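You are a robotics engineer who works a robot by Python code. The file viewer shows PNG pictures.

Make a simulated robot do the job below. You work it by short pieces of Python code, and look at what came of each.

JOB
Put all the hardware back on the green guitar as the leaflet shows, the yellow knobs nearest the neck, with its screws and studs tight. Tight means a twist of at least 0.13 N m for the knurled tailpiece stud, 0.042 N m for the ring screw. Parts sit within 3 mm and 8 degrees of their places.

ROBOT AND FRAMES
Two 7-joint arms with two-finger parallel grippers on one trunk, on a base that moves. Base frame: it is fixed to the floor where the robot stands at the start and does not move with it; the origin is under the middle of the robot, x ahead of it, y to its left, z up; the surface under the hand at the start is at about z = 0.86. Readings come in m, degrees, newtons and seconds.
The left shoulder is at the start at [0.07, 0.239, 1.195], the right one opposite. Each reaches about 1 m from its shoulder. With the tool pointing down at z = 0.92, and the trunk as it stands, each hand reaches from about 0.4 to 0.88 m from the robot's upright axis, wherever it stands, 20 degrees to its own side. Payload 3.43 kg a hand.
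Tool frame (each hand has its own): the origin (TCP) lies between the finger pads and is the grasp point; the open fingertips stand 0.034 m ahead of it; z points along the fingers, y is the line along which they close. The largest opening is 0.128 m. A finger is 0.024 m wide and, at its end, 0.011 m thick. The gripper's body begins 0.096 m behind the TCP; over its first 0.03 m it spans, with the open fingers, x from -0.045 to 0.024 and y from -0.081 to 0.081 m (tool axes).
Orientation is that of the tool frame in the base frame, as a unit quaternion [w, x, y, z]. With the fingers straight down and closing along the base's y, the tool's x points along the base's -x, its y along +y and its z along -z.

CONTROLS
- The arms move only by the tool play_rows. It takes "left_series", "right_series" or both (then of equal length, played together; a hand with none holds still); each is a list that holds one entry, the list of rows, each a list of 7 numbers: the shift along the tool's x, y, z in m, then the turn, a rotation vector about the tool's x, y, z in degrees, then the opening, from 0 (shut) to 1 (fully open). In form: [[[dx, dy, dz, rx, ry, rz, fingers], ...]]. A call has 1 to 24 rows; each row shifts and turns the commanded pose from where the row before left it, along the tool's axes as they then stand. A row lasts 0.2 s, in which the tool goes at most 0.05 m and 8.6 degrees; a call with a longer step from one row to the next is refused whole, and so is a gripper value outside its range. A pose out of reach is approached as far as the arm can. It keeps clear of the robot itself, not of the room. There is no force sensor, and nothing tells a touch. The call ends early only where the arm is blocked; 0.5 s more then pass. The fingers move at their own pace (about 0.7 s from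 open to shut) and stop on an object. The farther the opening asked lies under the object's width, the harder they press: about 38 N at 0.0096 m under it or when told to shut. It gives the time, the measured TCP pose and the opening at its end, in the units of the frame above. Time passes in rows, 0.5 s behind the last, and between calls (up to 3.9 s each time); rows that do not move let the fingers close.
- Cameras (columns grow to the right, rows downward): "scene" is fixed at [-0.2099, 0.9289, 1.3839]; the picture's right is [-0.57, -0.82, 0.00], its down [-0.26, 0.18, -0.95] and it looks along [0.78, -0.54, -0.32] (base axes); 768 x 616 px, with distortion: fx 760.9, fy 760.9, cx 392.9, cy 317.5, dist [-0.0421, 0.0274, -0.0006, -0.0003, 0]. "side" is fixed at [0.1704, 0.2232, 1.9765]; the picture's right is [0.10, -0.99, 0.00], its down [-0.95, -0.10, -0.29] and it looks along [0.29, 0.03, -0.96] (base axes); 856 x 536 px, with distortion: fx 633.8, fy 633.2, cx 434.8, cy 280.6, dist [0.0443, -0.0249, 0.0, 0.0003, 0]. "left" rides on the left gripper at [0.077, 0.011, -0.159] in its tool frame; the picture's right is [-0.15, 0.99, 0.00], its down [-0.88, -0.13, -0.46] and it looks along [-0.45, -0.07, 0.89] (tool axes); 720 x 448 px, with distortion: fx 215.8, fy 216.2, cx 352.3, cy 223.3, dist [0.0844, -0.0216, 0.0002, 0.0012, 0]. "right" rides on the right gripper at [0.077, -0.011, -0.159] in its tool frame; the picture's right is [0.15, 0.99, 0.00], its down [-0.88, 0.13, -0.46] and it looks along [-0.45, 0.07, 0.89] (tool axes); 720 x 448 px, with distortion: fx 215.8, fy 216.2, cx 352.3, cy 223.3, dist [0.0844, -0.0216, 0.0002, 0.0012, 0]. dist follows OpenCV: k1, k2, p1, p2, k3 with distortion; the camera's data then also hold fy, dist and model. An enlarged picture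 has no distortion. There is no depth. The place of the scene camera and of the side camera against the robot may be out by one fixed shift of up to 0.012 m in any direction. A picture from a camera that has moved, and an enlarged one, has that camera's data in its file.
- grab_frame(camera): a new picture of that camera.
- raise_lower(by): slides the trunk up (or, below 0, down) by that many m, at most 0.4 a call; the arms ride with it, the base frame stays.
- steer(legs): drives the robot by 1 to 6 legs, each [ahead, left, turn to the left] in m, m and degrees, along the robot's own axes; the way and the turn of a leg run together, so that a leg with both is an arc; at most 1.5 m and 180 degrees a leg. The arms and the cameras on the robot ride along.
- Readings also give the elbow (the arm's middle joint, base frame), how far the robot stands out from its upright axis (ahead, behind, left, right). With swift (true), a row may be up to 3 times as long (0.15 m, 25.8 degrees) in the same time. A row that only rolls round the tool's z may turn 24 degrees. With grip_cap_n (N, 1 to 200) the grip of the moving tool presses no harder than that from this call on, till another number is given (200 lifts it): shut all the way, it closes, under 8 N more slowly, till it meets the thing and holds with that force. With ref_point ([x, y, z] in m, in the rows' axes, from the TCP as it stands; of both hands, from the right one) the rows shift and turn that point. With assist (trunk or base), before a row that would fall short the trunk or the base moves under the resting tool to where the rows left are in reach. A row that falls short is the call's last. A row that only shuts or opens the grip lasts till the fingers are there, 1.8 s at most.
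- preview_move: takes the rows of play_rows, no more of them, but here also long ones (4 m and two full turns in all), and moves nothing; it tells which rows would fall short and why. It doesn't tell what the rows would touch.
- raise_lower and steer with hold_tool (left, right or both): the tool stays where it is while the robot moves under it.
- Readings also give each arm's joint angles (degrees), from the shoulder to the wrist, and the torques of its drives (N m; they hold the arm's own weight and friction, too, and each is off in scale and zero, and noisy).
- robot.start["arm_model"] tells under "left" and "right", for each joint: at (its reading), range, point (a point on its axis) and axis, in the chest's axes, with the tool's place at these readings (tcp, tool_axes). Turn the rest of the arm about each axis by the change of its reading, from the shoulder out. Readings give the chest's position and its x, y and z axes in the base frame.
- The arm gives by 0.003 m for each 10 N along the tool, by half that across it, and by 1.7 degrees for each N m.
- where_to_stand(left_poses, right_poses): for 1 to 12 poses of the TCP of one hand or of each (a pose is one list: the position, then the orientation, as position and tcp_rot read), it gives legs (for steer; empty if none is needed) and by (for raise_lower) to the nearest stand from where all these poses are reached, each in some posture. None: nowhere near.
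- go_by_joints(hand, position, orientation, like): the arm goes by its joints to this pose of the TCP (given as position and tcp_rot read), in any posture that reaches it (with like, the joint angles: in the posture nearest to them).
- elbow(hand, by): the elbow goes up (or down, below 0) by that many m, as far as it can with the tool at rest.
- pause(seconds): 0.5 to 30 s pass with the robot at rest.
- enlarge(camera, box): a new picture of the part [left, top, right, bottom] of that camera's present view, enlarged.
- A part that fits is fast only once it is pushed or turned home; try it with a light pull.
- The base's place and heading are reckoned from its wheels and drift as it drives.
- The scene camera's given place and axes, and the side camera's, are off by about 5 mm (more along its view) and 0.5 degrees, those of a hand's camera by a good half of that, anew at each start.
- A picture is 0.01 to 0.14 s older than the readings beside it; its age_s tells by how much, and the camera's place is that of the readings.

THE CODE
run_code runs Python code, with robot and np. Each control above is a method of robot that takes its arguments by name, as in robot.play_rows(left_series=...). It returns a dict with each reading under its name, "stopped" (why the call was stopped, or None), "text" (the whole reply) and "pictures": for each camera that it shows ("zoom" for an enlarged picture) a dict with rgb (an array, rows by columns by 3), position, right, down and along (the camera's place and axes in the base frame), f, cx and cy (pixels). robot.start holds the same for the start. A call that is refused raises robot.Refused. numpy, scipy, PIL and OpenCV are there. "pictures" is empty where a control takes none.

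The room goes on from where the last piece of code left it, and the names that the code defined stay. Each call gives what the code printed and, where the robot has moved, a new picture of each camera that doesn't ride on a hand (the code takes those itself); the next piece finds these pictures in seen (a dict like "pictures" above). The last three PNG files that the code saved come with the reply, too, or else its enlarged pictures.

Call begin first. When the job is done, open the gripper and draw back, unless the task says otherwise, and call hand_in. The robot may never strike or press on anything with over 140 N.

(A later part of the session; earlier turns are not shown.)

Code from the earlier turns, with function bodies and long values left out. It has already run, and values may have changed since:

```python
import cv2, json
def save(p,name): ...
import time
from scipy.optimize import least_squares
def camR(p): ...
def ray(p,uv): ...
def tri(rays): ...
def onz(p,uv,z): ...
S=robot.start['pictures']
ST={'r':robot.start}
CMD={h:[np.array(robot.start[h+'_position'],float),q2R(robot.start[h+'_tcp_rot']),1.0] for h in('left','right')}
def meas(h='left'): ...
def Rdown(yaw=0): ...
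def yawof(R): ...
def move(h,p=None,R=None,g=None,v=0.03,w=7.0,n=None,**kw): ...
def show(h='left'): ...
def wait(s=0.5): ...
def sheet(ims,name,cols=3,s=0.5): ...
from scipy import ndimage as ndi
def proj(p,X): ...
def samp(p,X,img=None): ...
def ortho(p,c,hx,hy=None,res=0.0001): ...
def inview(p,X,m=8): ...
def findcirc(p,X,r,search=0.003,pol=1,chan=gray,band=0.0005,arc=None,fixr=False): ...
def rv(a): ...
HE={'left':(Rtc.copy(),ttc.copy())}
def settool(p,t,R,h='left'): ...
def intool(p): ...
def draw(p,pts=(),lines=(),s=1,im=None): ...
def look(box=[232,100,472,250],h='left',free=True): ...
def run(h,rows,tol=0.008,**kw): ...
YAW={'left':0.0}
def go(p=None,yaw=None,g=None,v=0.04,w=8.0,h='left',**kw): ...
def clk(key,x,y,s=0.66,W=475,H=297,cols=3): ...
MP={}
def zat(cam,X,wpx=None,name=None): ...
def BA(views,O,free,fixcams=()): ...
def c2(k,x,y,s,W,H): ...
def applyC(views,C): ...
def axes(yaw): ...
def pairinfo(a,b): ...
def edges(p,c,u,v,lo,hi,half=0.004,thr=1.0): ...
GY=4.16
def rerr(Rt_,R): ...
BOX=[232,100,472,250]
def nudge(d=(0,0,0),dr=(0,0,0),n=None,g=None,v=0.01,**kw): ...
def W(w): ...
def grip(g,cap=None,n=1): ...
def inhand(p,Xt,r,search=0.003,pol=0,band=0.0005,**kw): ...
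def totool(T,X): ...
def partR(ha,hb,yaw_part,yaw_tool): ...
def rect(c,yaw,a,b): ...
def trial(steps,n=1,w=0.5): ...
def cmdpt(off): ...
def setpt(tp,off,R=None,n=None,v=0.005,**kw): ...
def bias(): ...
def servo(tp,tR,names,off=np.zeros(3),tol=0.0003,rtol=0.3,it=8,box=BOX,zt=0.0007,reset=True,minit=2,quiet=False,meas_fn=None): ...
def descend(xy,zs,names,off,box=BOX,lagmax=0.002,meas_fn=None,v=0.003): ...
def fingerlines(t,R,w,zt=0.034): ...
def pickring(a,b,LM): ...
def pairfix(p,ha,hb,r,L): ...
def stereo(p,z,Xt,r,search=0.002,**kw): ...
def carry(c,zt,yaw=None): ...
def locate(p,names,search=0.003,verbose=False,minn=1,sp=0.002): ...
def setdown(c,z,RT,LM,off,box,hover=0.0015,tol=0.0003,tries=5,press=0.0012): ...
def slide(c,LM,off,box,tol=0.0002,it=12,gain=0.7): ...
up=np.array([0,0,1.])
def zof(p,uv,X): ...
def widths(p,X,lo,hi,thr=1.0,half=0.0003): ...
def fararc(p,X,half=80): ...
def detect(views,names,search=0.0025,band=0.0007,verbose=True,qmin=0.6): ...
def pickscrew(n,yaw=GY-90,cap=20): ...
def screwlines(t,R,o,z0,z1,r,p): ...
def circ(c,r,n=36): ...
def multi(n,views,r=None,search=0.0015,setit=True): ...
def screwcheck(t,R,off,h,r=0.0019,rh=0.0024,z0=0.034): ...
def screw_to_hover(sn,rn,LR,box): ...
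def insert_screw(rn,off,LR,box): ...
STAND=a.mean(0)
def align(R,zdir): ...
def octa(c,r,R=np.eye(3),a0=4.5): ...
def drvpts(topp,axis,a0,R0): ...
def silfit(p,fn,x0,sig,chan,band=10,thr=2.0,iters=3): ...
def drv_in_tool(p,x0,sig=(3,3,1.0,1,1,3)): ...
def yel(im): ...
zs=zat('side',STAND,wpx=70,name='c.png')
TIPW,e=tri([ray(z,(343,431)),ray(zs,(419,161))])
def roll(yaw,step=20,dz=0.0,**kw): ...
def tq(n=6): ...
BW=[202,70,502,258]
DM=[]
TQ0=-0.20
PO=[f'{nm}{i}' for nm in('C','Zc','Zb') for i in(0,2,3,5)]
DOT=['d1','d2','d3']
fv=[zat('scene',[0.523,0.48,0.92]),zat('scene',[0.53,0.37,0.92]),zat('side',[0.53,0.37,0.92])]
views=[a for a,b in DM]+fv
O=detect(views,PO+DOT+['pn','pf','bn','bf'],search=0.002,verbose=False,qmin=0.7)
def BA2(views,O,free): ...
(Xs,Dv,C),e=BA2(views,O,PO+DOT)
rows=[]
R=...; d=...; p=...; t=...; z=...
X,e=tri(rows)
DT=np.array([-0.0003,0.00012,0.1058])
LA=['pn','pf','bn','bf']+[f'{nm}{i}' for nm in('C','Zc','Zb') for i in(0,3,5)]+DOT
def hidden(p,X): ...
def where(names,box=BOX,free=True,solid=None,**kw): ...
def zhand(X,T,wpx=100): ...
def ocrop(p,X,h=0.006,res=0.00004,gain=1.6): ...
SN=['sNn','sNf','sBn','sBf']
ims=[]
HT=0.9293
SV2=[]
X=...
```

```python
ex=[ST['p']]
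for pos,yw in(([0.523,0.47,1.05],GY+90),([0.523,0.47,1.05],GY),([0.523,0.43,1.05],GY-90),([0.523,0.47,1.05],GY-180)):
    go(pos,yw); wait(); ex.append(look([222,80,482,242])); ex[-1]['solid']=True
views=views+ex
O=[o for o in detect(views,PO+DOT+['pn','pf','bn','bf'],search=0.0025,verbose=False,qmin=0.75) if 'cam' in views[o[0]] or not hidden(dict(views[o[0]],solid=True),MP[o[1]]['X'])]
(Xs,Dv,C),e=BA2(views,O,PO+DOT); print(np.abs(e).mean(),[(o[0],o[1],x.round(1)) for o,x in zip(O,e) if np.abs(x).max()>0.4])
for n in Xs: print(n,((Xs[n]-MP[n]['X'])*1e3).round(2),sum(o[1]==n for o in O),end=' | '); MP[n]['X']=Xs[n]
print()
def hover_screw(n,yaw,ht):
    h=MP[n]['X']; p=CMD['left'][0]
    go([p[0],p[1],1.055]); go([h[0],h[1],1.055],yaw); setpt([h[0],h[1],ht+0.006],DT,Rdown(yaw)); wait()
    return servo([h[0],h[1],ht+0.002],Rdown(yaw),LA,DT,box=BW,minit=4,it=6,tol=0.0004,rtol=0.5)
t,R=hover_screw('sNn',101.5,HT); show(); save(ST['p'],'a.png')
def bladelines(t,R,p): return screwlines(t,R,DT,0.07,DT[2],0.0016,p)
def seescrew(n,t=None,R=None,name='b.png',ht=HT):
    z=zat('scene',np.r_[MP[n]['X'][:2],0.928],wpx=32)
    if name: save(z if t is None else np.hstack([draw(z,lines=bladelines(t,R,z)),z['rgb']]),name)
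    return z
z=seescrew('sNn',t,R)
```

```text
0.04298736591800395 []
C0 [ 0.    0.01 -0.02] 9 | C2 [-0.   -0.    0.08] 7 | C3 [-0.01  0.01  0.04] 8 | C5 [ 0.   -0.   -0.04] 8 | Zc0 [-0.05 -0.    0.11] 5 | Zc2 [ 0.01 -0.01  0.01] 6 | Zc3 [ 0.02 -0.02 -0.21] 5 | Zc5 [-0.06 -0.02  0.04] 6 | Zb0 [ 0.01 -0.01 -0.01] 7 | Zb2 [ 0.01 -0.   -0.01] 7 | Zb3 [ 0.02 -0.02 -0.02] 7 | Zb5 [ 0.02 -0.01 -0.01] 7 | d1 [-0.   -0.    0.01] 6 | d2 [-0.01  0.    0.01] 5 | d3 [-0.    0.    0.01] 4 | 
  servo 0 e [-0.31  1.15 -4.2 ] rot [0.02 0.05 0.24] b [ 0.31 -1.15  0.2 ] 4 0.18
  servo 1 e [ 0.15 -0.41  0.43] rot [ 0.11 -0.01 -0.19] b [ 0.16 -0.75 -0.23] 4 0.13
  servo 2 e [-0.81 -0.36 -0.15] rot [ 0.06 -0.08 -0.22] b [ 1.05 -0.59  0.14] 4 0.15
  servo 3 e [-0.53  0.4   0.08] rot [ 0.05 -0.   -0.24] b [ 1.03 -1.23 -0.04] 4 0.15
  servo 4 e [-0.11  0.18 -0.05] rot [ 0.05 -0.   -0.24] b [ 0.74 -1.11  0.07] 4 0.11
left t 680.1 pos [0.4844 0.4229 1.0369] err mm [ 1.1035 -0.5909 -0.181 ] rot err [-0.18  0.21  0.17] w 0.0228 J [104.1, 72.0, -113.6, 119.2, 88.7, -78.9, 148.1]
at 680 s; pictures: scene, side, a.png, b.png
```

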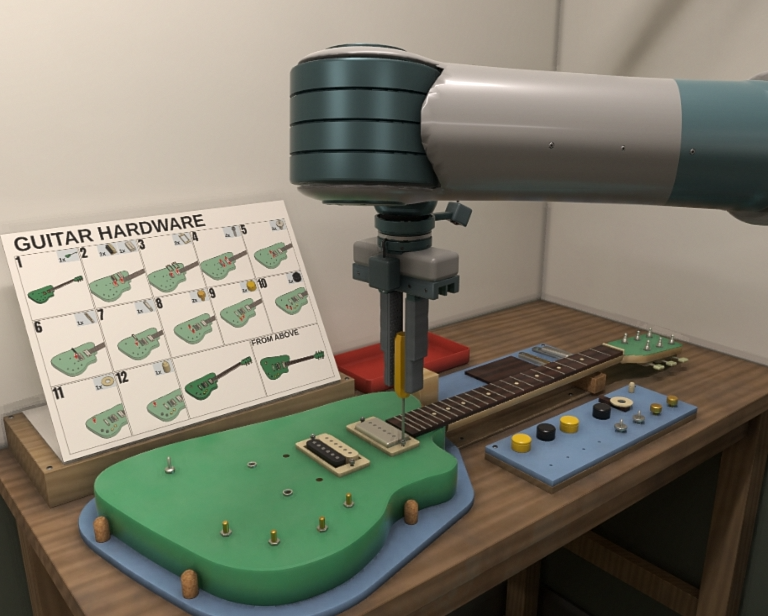

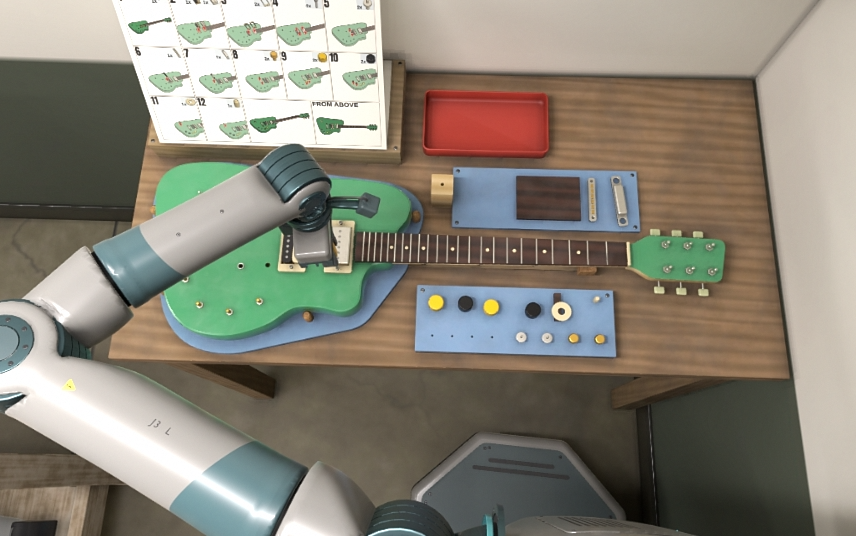

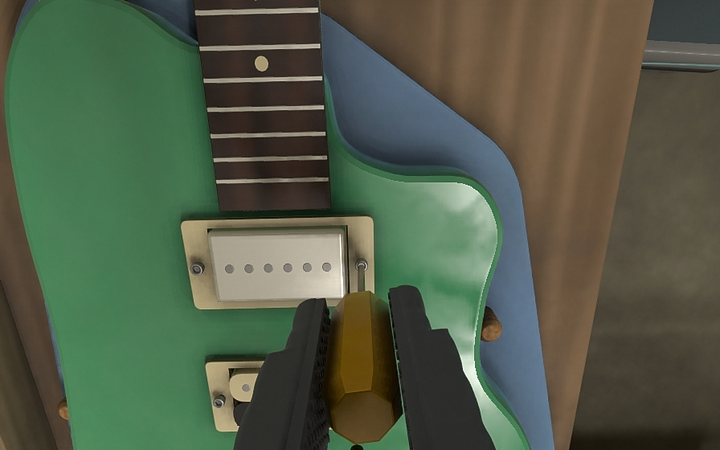

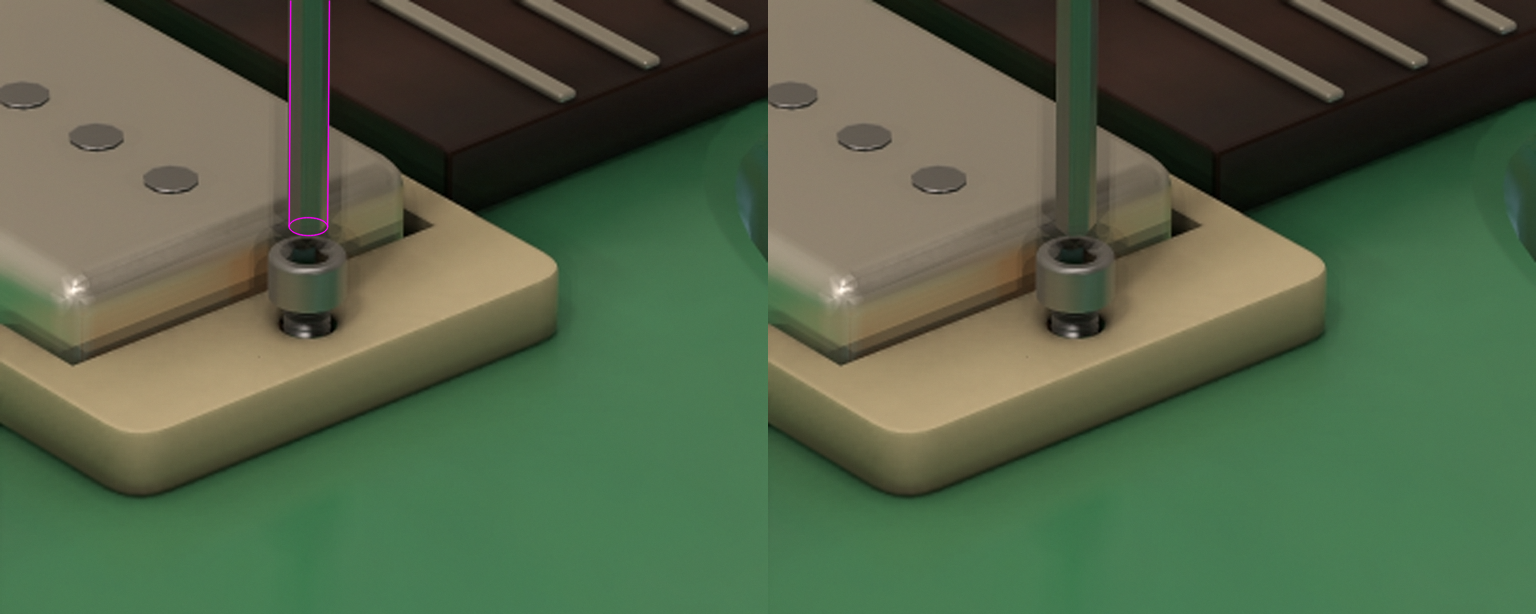

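```python
h=MP['sNn']['X']; Z0=z
t,R,ok=descend(h,[HT-0.001,HT-0.0025,HT-0.004],LA,DT,BW,lagmax=0.0012)
print('depth',(HT-(t+R@DT)[2])*1e3); z=seescrew('sNn',t,R)
```

```text
z cmd 0.9283 act 0.9288 dev [-0.72 -0.09  0.51] tilt [-0.1  -0.12  0.04] w 0.0228 4
  z cmd 0.9268 act 0.9282 dev [-0.03 -0.03  1.4 ] tilt [-0.13 -0.07  0.06] w 0.0228 4
  contact
depth 1.1020378229256167
at 682 s; pictures: scene, side, b.png
```

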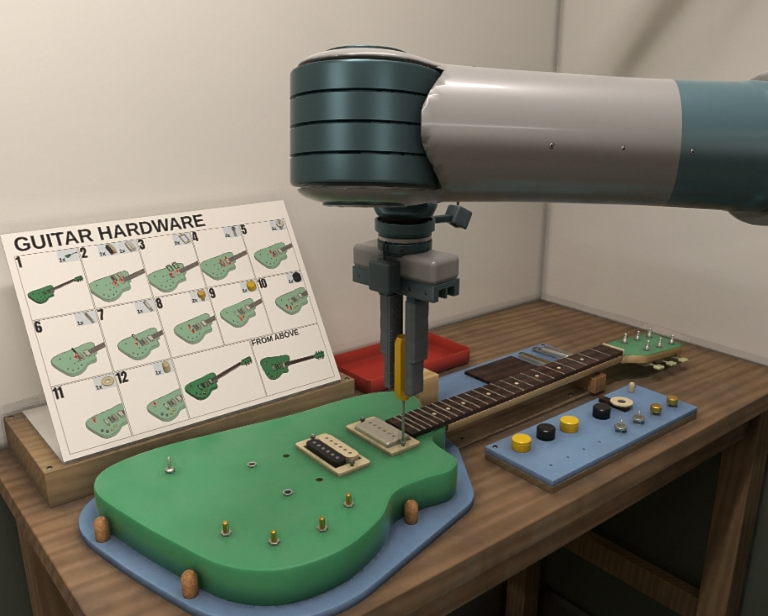

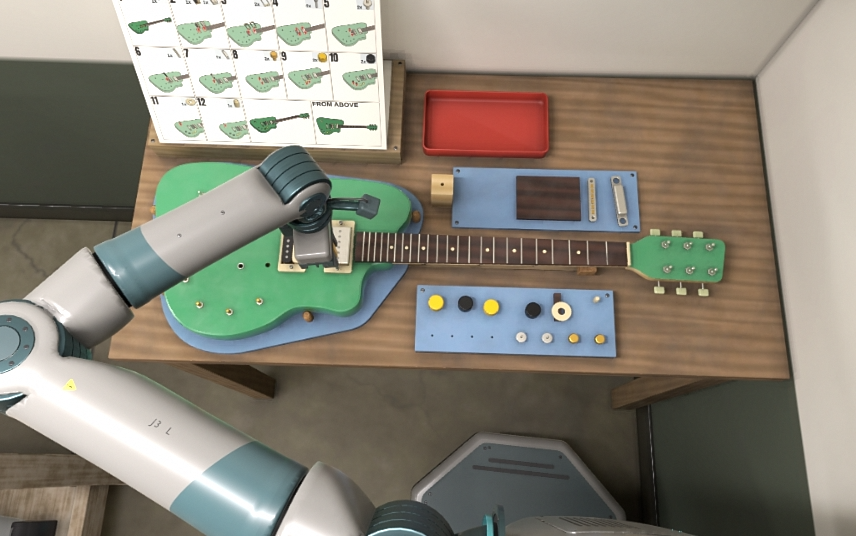

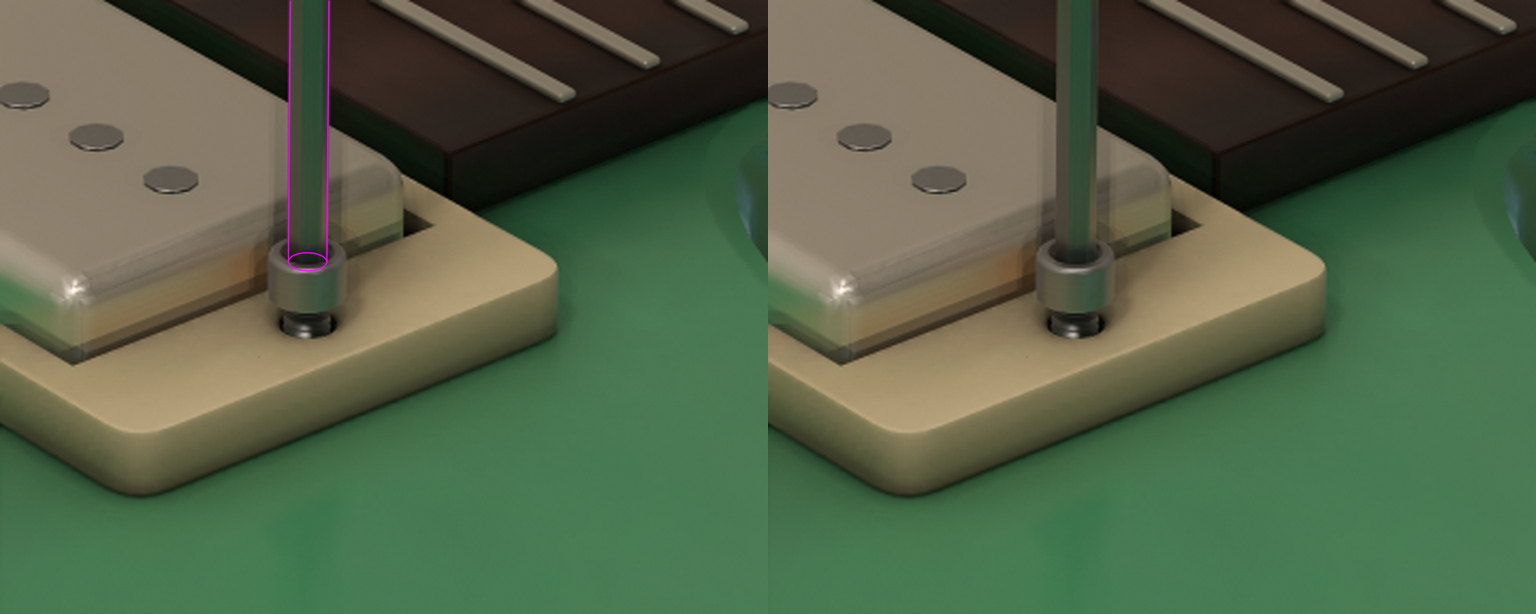

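```python
def headprof(z,n,thr=0.8):
    X=np.r_[MP[n]['X'][:2],0.9226]; d=z['position']-X; d[2]=0; d/=np.linalg.norm(d)
    return edges(z,X+d*0.00325,up,np.cross(up,d),-0.002,0.009,0.0006,thr)
print(headprof(Z0,'sNn'))
def state(n,k=4,pr=True):
    t,R=where(LA,BW,free=False); a=t+R@DT; m,s=tq(k)
    if pr: print('yaw %.1f'%YAW['left'],'act %.1f'%yawof(R),'tipz %.4f'%a[2],'xy',((a-MP[n]['X'])[:2]*1e3).round(2),'lag %.1f'%((a-cmdpt(DT)-bias())[2]*1e3),'tq %.3f'%(m-TQ0),'w',ST['r']['left_gripper_width'],'J7',ST['r']['left_joint angles'][6],len(ST['p']['used']))
    return a,m-TQ0
ims=[]
for i in range(6):
    roll(YAW['left']-12,step=6); state('sNn'); z=seescrew('sNn',name=None); ims.append(z['rgb'][150:400,200:420]); print('   ',headprof(z,'sNn'))
sheet(ims,'a.png',6,1)
```

```text
[(-0.8, 1.5), (0.05, 4.8), (0.35, 5.4), (0.7, 11.0), (1.0, 2.5), (1.4, 11.0), (2.1, 1.7), (2.55, 11.8), (6.25, 16.4), (6.7, 19.9), (7.55, 2.6), (8.45, 2.1)]
yaw 89.7 act 89.4 tipz 0.9281 xy [-0.03  0.02] lag 1.3 tq 0.012 w 0.0228 J7 136.0 5
    [(-0.25, 2.5), (0.3, 5.2), (0.7, 12.6), (1.0, 2.1), (1.35, 10.8), (2.1, 2.2), (2.5, 10.8), (6.2, 14.5), (6.7, 19.3), (8.4, 2.9)]
yaw 77.7 act 77.6 tipz 0.9280 xy [-0.04  0.07] lag 1.2 tq 0.018 w 0.0228 J7 123.9 4
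    [(-0.25, 2.4), (0.25, 3.0), (0.7, 12.2), (1.0, 2.9), (1.35, 10.9), (2.5, 10.4), (6.2, 17.0), (6.65, 21.8), (7.45, 1.0), (8.45, 3.0)]
yaw 65.7 act 65.5 tipz 0.9282 xy [0.22 0.16] lag 1.4 tq -0.025 w 0.0228 J7 112.0 3
    [(-0.3, 2.6), (0.15, 3.3), (0.65, 12.2), (1.0, 2.5), (1.35, 10.8), (2.5, 9.6), (6.15, 16.2), (6.6, 20.6), (7.45, 1.6), (8.5, 2.8)]
yaw 53.7 act 53.4 tipz 0.9279 xy [ 0.03 -0.04] lag 1.1 tq -0.007 w 0.0228 J7 100.1 5
    [(-0.25, 2.5), (0.15, 3.3), (0.65, 11.9), (1.0, 1.1), (1.35, 10.2), (2.5, 9.0), (6.15, 16.2), (6.6, 21.0), (7.45, 1.2), (8.4, 2.6)]
yaw 41.7 act 41.3 tipz 0.9280 xy [0.05 0.  ] lag 1.2 tq -0.027 w 0.0228 J7 87.6 6
    [(-0.25, 2.4), (0.15, 2.9), (0.6, 9.3), (1.3, 10.4), (2.45, 8.7), (6.15, 19.8), (6.6, 24.8), (8.3, 2.7)]
yaw 29.7 act 29.4 tipz 0.9280 xy [-0.01  0.16] lag 1.2 tq -0.012 w 0.0228 J7 75.7 9
    [(-0.3, 2.4), (0.15, 3.4), (0.6, 9.3), (1.25, 10.5), (2.4, 8.8), (6.15, 19.5), (6.55, 24.8), (8.25, 2.8)]
at 697 s; pictures: scene, side, a.png
```

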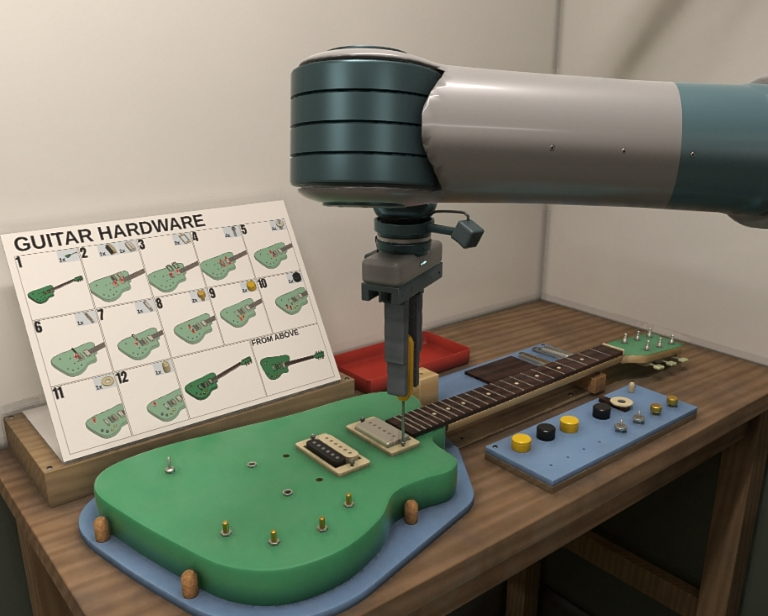

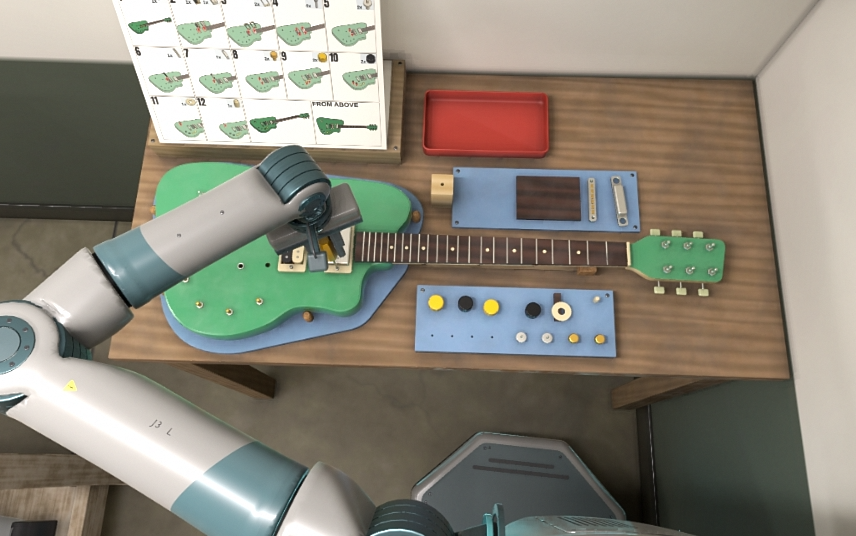

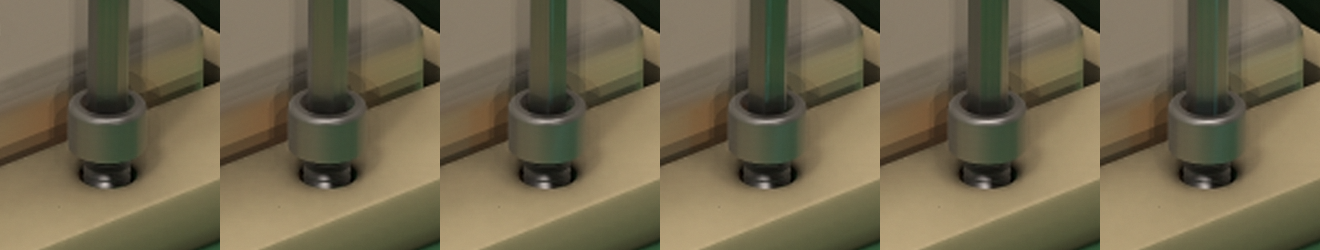

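```python
PITCH=0.0007
def gauge(n):
    z=seescrew(n,name=None); E=[e for e in headprof(z,n,3.0) if 3.0<e[0]<7.3]
    best=max(((a[1]+b[1],(a[0]+b[0])/2) for a,b in zip(E,E[1:]) if b[0]-a[0]<0.7),default=(0,np.nan))
    ST['z']=z; return best[1]
def turn(n,deg,step=10):
    roll(YAW['left']-deg,step=step,dz=PITCH*deg/360)
def engage(n,ht,yaw,press=0.0012):
    """ht: present height of the head's top"""
    h=MP[n]['X']
    for k in range(4):
        servo([h[0],h[1],ht+0.0015],Rdown(yaw),LA,DT,box=BW,minit=2,it=4,tol=0.0004,rtol=0.6,quiet=True,reset=(k==0))
        setpt(np.array([h[0],h[1],ht-0.00115-press])-bias(),DT,v=0.002); wait()
        a,_=state(n,1)
        if a[2]<ht-0.0008: return True
        for d in(-8,16,-8):
            roll(YAW['left']+d,step=8); wait()
        a,_=state(n,1)
        if a[2]<ht-0.0008: return True
        nudge([0,0,0.004],n=2); wait()
    return False
def lift_back(yaw):
    roll(YAW['left']+1.5); nudge([0,0,0.0065],n=2); roll(yaw,step=22); wait()
def rundown(n,y0,y1,gstop=4.35):
    """blade is engaged; returns when the gauge is near gstop"""
    for s in range(8):
        g=gauge(n); todo=(g-gstop)/0.7*360; avail=YAW['left']-y1; print('gauge',g,'todo',round(todo),'avail',round(avail))
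        if not np.isfinite(g): raise RuntimeError('gauge')
        d=min(todo,avail)
        while d>1:
            k=min(d,100); turn(n,k); d-=k; a,m=state(n,3)
            if abs(m)>0.1: print('torque'); return
        g2=gauge(n); print('gauge',g2)
        if todo<=avail: return
        if g-g2<0.5*avail/360*0.7: raise RuntimeError('screw did not follow')
        lift_back(y0)
        if not engage(n,HT-(6.475-g2)*1e-3,y0): raise RuntimeError('not engaged')
t0=time.time(); rundown('sNn',101.5,-198.5); print(time.time()-t0); save(ST['z'],'a.png')
```

```text
gauge 6.35 todo 1029 avail 228
yaw -70.3 act -70.4 tipz 0.9272 xy [0.1  0.02] lag 0.6 tq 0.063 w 0.0228 J7 -23.7 9
yaw -170.3 act -170.3 tipz 0.9272 xy [0.03 0.02] lag 0.8 tq 0.003 w 0.0228 J7 -123.6 15
yaw -198.5 act 161.4 tipz 0.9272 xy [ 0.01 -0.02] lag 0.9 tq 0.013 w 0.0228 J7 -151.9 14
gauge 5.975
  servo 1 e [0.24 0.26 0.02] rot [-0.43  0.06 -0.16] b [-0.08 -0.56  0.75] 4 0.13
yaw 101.9 act 101.6 tipz 0.9276 xy [0. 0.] lag 1.2 tq 0.060 w 0.0228 J7 148.8 4
gauge 5.975 todo 836 avail 300
yaw 1.9 act 1.5 tipz 0.9274 xy [0.08 0.09] lag 1.1 tq 0.007 w 0.0228 J7 48.1 13
yaw -98.1 act -98.3 tipz 0.9262 xy [0.08 0.02] lag 0.1 tq -0.003 w 0.0228 J7 -51.5 11
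yaw -198.1 act 161.6 tipz 0.9263 xy [ 0.03 -0.02] lag 0.4 tq 0.017 w 0.0228 J7 -152.0 14
gauge 5.525
  servo 1 e [0.32 0.23 0.18] rot [-0.14  0.11  0.09] b [ 0.47 -0.12  1.08] 4 0.29
yaw 102.1 act 101.5 tipz 0.9270 xy [-0.01  0.03] lag 1.0 tq -0.030 w 0.0228 J7 148.4 4
gauge 5.525 todo 604 avail 301
yaw 2.1 act 1.7 tipz 0.9265 xy [0.05 0.03] lag 0.7 tq 0.050 w 0.0228 J7 48.5 13
yaw -97.9 act -98.4 tipz 0.9262 xy [0.03 0.02] lag 0.6 tq 0.010 w 0.0228 J7 -51.3 11
yaw -197.9 act 161.9 tipz 0.9258 xy [ 0.   -0.02] lag 0.4 tq 0.003 w 0.0228 J7 -151.2 14
gauge 4.975
  servo 3 e [-0.56 -0.63  0.51] rot [-0.09  0.16 -0.06] b [0.88 0.22 1.17] 4 0.17
yaw 102.3 act 101.6 tipz 0.9266 xy [-0.05 -0.02] lag 1.1 tq 0.040 w 0.0228 J7 148.5 4
gauge 4.975 todo 321 avail 301
yaw 2.3 act 2.1 tipz 0.9253 xy [0.22 0.  ] lag 0.0 tq 0.033 w 0.0228 J7 49.1 13
yaw -97.7 act -98.1 tipz 0.9254 xy [ 0.06 -0.03] lag 0.4 tq 0.020 w 0.0228 J7 -51.2 10
yaw -197.7 act 162.0 tipz 0.9254 xy [-0.01 -0.01] lag 0.5 tq 0.010 w 0.0228 J7 -151.8 14
gauge 4.475
  servo 3 e [-0.35  0.64 -0.28] rot [ 0.16  0.04 -0.18] b [ 0.82 -1.38  2.73] 4 0.2
yaw 102.4 act 101.7 tipz 0.9260 xy [-0.03 -0.08] lag 1.0 tq -0.020 w 0.0228 J7 147.9 4
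gauge 4.475 todo 64 avail 301
yaw 38.1 act 37.2 tipz 0.9259 xy [0.05 0.13] lag 1.1 tq -0.037 w 0.0228 J7 83.6 6
gauge 4.35
151.4194884300232
at 781 s; pictures: scene, side, a.png
```

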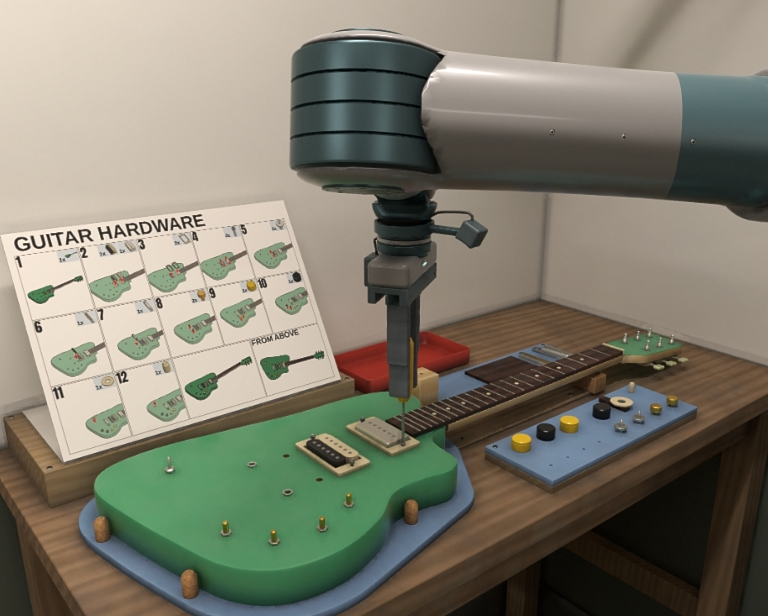

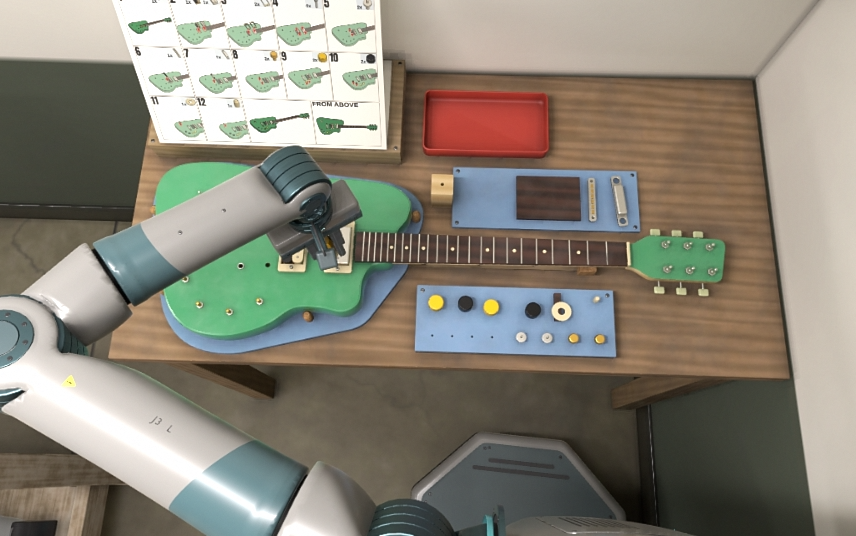

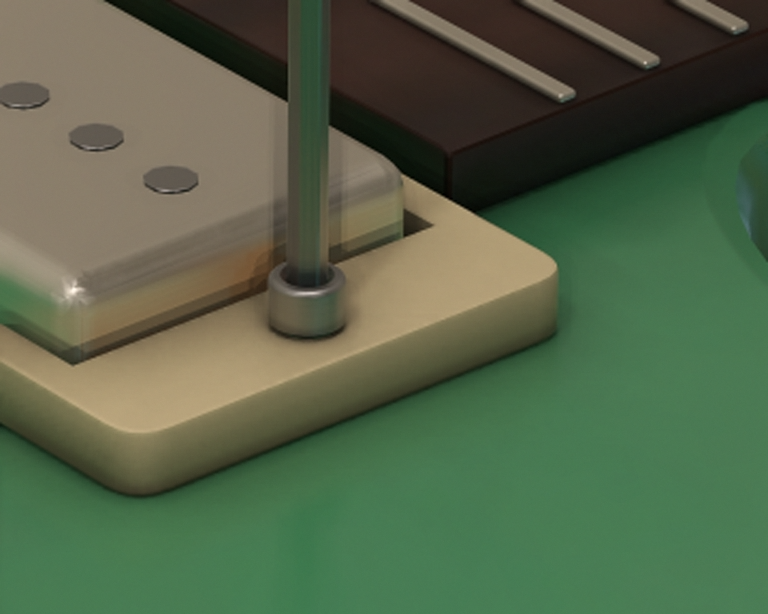

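```python
def creep(n,y1,step=5,stop=0.09,every=6,log=None):
    i=0
    while YAW['left']-step>=y1:
        turn(n,step); m,s=tq(3); m-=TQ0; k=3
        if abs(m)>0.05: m2,s=tq(12); m=m2-TQ0; k=12
        p,R=meas(); i+=1; line='%.0f:%.3f%s'%(YAW['left'],m,'*' if k>3 else '')
        if i%every==0 or abs(m)>0.04: line+=' g%.2f'%gauge(n)
        print(line,end=' | ')
        if abs(m)>stop: print(); return m
    print(); return None
nudge([0,0,-0.0006],n=1)
m=creep('sNn',-200); print(m); state('sNn',8); gauge('sNn'); save(ST['z'],'a.png')
```

```text
33:0.017 | 28:0.020 | 23:0.017 | 18:-0.023 | 13:0.007 | 8:-0.000 g4.28 | 3:0.013 | -2:0.017 | -7:0.023 | -12:0.007 | -17:-0.033 | -22:-0.003 g4.22 | -27:0.017 | -32:0.007 | -37:-0.003 | -42:0.010 | -47:-0.003 | -52:-0.023 g4.18 | -57:-0.003 | -62:0.033 | -67:0.007 | -72:-0.017 | -77:-0.017 | -82:-0.000 g4.12 | -87:-0.020 | -92:-0.020 | -97:-0.017 | -102:-0.003 | -107:-0.000 | -112:0.027 g4.08 | -117:0.007 | -122:0.013 | -127:-0.013 | -132:-0.007 | -137:0.017 | -142:-0.033 g4.03 | -147:-0.043 g4.03 | -152:-0.030 | -157:0.007 | -162:0.007 | -167:0.017 | -172:0.030 g3.98 | -177:0.020 | -182:0.000 | -187:0.010 | -192:0.017 | -197:0.020 | 
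None
yaw -196.9 act 162.5 tipz 0.9244 xy [-0.12 -0.07] lag 0.6 tq 0.019 w 0.0228 J7 -150.7 14
at 869 s; pictures: scene, side, a.png
```

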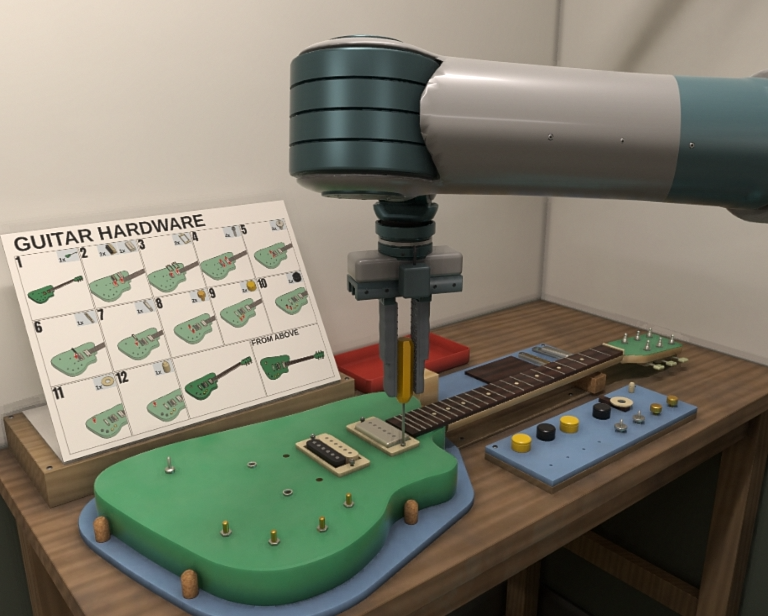

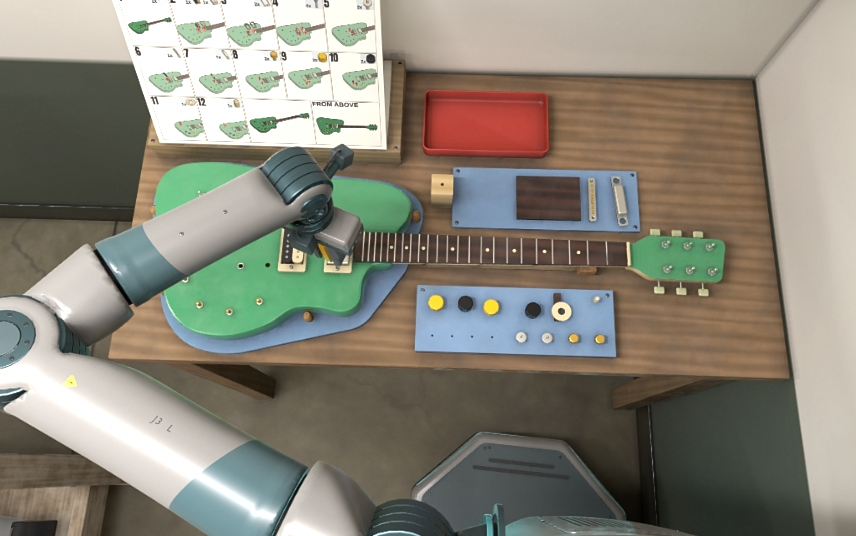

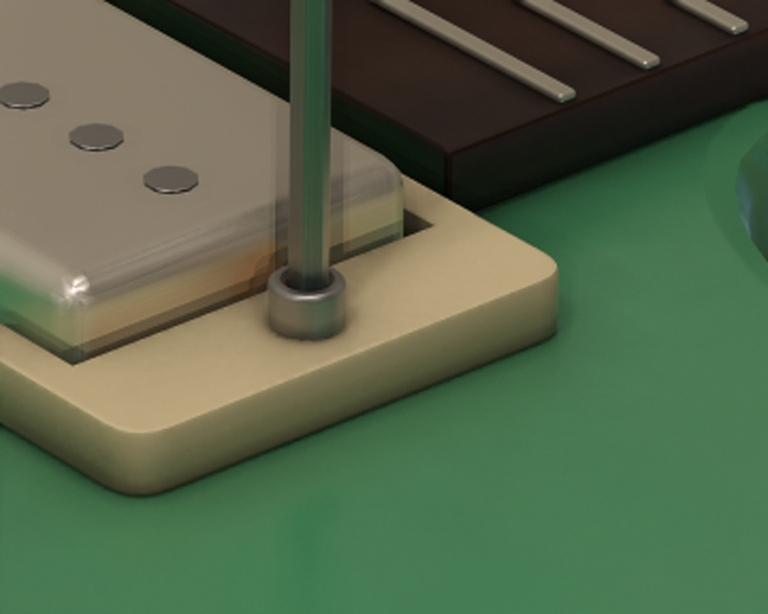

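```python
y0=YAW['left']+300; g=gauge('sNn'); print(g,y0)
lift_back(y0); ok=engage('sNn',HT-(6.475-g)*1e-3,y0,press=0.0018); print(ok)
if ok: m=creep('sNn',-60,step=4,every=4); print(m); state('sNn',8); gauge('sNn'); save(ST['z'],'a.png')
```

```text
3.975 103.06534963507806
  servo 3 e [0.7  0.2  0.46] rot [-0.02 -0.05 -0.17] b [-0.46  0.06  1.68] 5 0.12
yaw 104.0 act 103.2 tipz 0.9245 xy [-0.14 -0.13] lag 0.6 tq 0.020 w 0.0228 J7 150.1 5
True
100:0.010 | 96:0.013 | 92:0.027 | 88:0.010 g3.95 | 84:-0.017 | 80:0.003 | 76:0.013 | 72:0.023 g3.93 | 68:0.020 | 64:0.033 | 60:-0.020 | 56:-0.003 g3.90 | 52:-0.047 g3.90 | 48:-0.007 | 44:0.003 | 40:-0.023 g3.88 | 36:0.007 | 32:-0.003 | 28:0.010 | 24:0.010 g3.83 | 20:-0.007 | 16:-0.010 | 12:0.013 | 8:-0.017 g3.83 | 4:0.007 | -0:-0.020 | -4:0.010 | -8:-0.010 g3.77 | -12:0.017 | -16:0.007 | -20:-0.040 | -24:-0.003 g3.77 | -28:0.023 | -32:0.023 | -36:-0.003 | -40:-0.027 g3.77 | -44:0.020 | -48:0.030 | -52:0.010 | -56:0.023 g3.75 | 
None
yaw -56.0 act -56.8 tipz 0.9241 xy [ 0.15 -0.15] lag 0.5 tq 0.010 w 0.0228 J7 -9.7 9
at 956 s; pictures: scene, side, a.png
```

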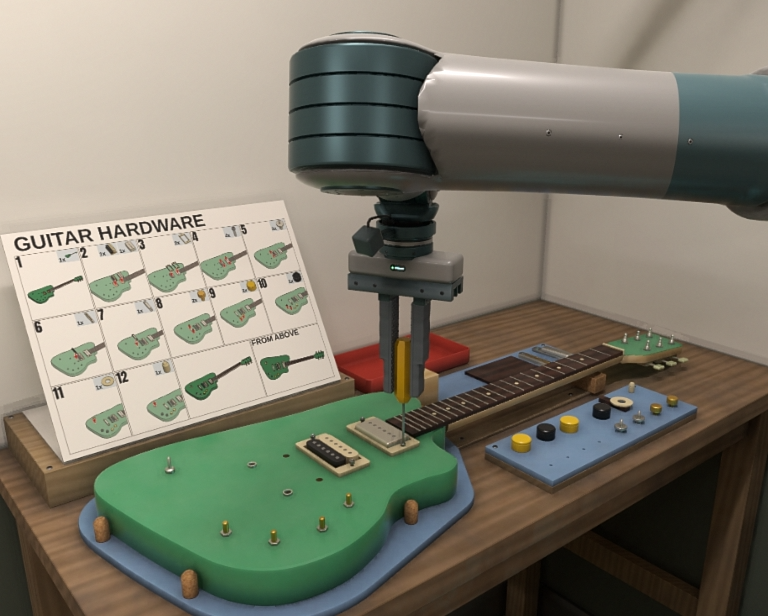

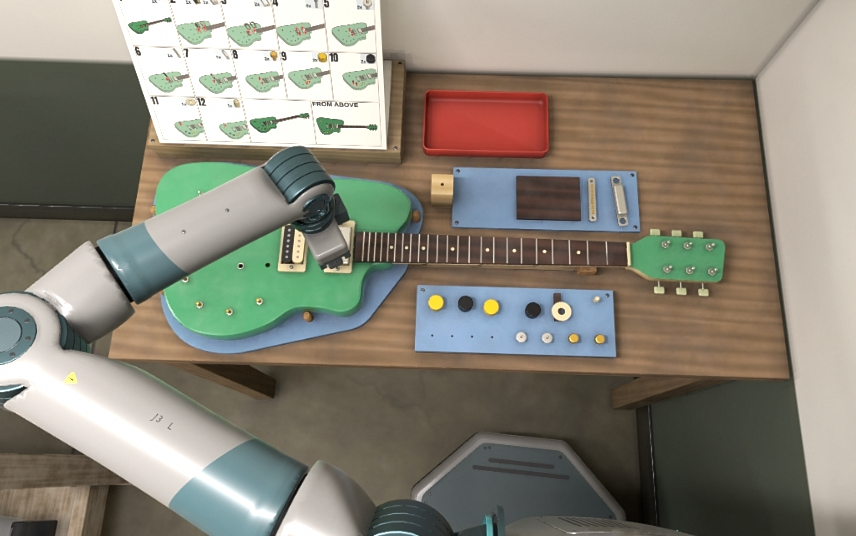

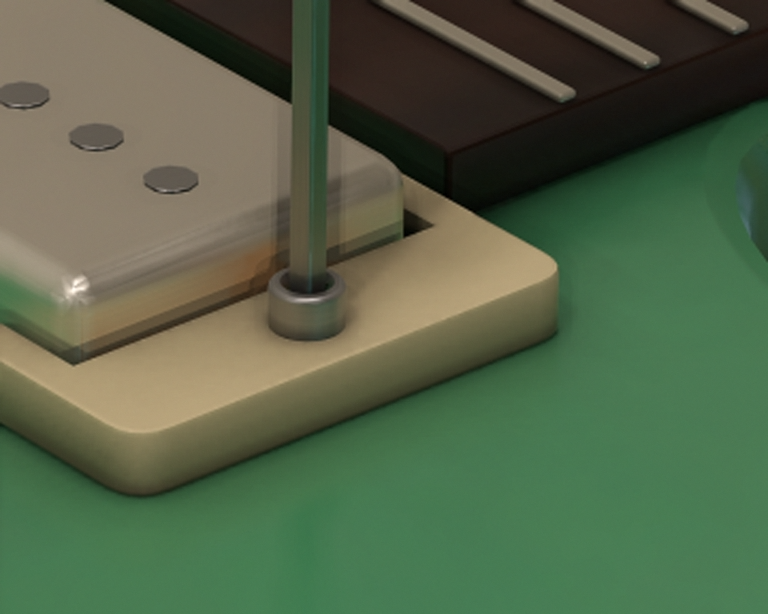

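```python
m,s=tq(40); print('tq',m-TQ0,s); show()
p=look([292,160,412,235]); save(p,'a.png')
def gauge2(n,z=None):
    z=z or seescrew(n,name=None)
    X=np.r_[MP[n]['X'][:2],0.9226]; d=z['position']-X; d[2]=0; d/=np.linalg.norm(d); sd=np.cross(up,d)
    s=np.arange(0.0028,0.0072,0.00001); tt=np.linspace(-0.0008,0.0008,17)
    P=X+d*0.00325+s[:,None,None]*up+tt[None,:,None]*sd; pr=ndi.gaussian_filter1d(samp(z,P).mean((1,2)),4)
    k=np.argmax(pr-ndi.gaussian_filter1d(pr,60)); w=np.clip(pr[max(0,k-30):k+31]-pr[k]*0.8,0,None)
    return float((w*s[max(0,k-30):k+31]).sum()/w.sum()*1e3)
print(gauge2('sNn',Z0),[round(gauge2('sNn'),3) for i in range(3)])
```

```text
tq 0.004250000000000004 0.03904404564078881
left t 977.4 pos [0.4859 0.422  1.0305] err mm [ 2.0451 -0.5371  3.1914] rot err [ 0.44  0.28 -0.33] w 0.0228 J [106.1, 70.9, -117.7, 119.1, 88.2, -77.0, -9.7]
6.494331781675928 [3.762, 3.762, 3.762]
at 977 s; pictures: scene, side, a.png
```

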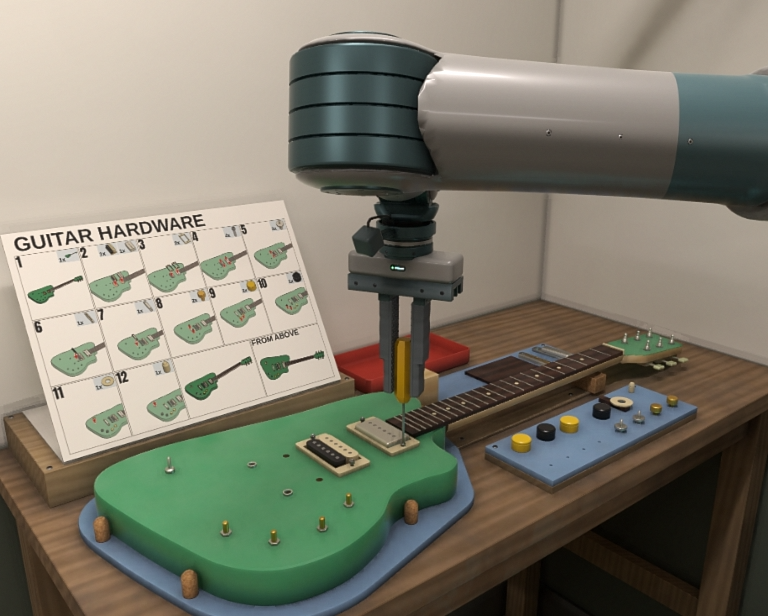

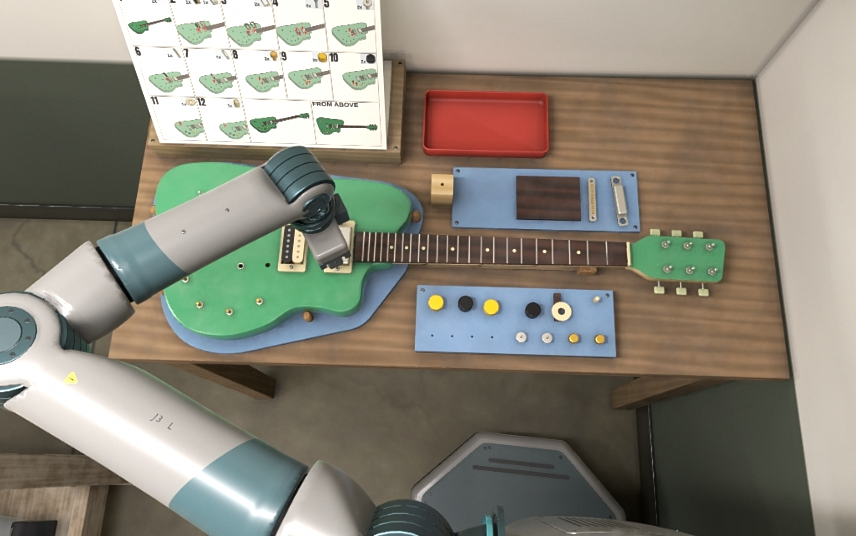

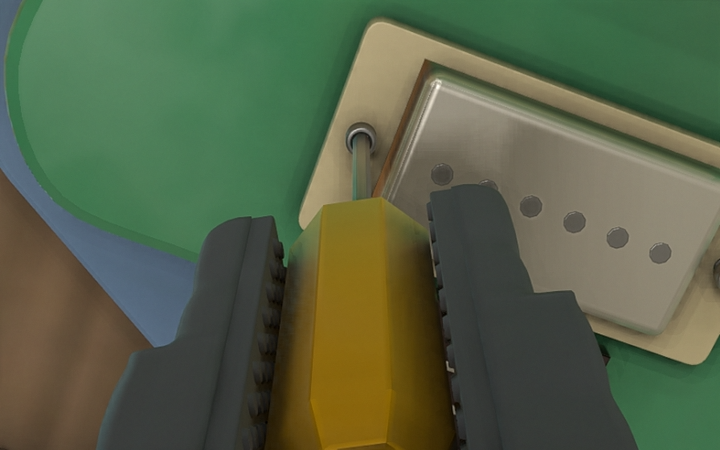

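```python
for i in range(8):
    turn('sNn',5); m0=ST['r']['left_joint torques'][6]-TQ0; m,s=tq(10); print('%.0f first %.2f mean %.3f g %.3f'%(YAW['left'],m0,m-TQ0,gauge2('sNn')),ST['r']['left_gripper_width'],ST['r']['left_joint angles'][6])
    if abs(m-TQ0)>0.09: break
state('sNn'); seescrew('sNn',name='a.png');
```

```text
-61 first -0.02 mean -0.012 g 3.761 0.0228 -15.1
-66 first 0.01 mean -0.014 g 3.761 0.0228 -19.8
-71 first 0.02 mean 0.013 g 3.764 0.0228 -24.8
-76 first -0.04 mean -0.005 g 3.768 0.0228 -29.7
-81 first -0.08 mean 0.008 g 3.768 0.0228 -35.1
-86 first -0.02 mean -0.012 g 3.771 0.0228 -40.2
-91 first -0.09 mean -0.030 g 3.772 0.0228 -45.2
-96 first -0.06 mean -0.014 g 3.770 0.0228 -50.1
yaw -96.0 act -96.9 tipz 0.9243 xy [ 0.09 -0.68] lag 0.8 tq 0.003 w 0.0228 J7 -50.1 10
at 1022 s; pictures: scene, side, a.png
```

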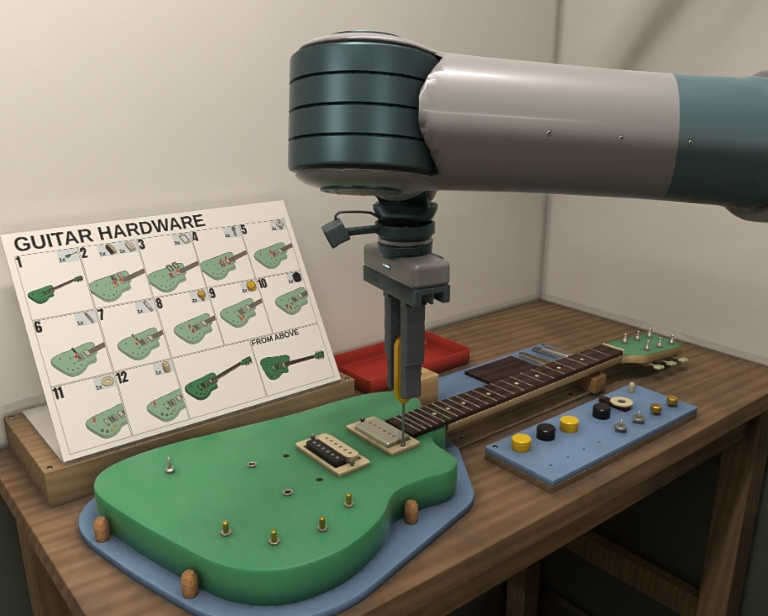

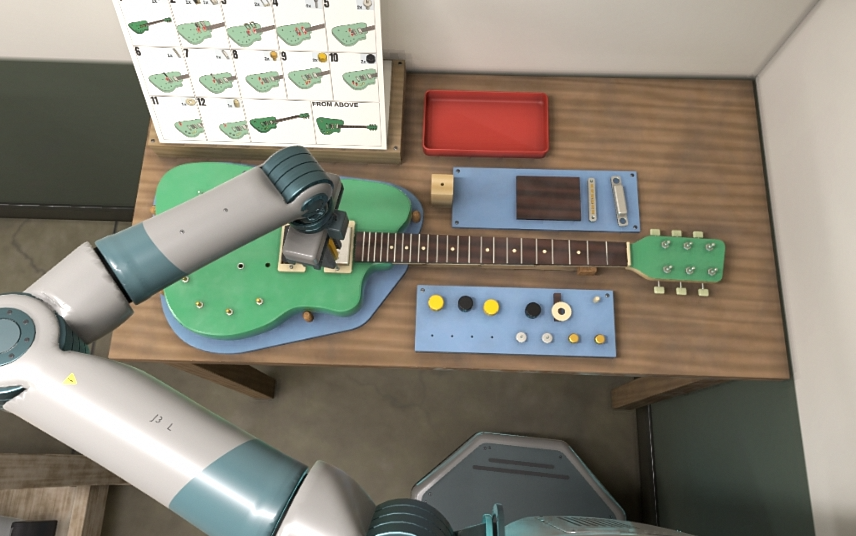

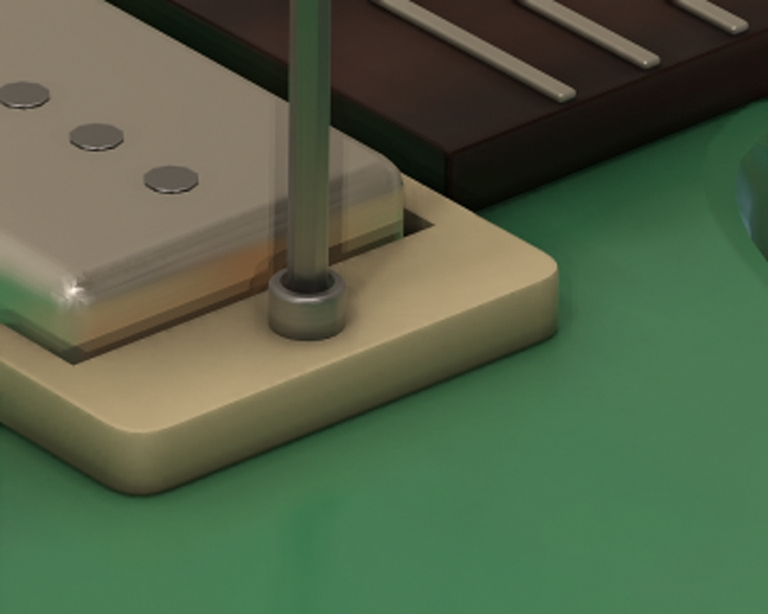

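```python
nudge([0,0,0.010],n=3); wait(); t,R=where(LA,BW); print(yawof(R),t+R@DT)
z=seescrew('sNn',t,R)
def hexang(p,X):
    best=[]
    for a0 in np.arange(0,60,1.0):
        sc=0
        P=[];N=[]
        for k in range(6):
            a=np.radians(a0+30+60*k); n=np.array([np.cos(a),np.sin(a),0]); s=np.array([-n[1],n[0],0])
            for f in np.linspace(-0.0007,0.0007,5): P.append(X+n*0.00162+s*f); N.append(n)
        P=np.array(P);N=np.array(N)
        v=lambda d:samp(p,(P+N*d)[None]).mean(-1)[0]
        best.append(np.sqrt(np.abs(v(0.0002)-v(-0.0002))).mean())
    return float(np.argmax(ndi.gaussian_filter1d(np.array(best),2,mode='wrap')))
X=np.r_[MP['sNn']['X'][:2],0.9266]
q=zhand(X,(t,R)); o=ocrop(q,X,gain=1.3); save(cv2.resize(o,None,fx=2,fy=2),'a.png'); print(hexang(q,X-[0,0,0.0005]),(yawof(R)+22.5)%60)
```

```text
-96.91238721942922 [0.4839 0.4208 0.9349]
49.0 45.58761278057078
at 1024 s; pictures: scene, side, b.png, a.png
```

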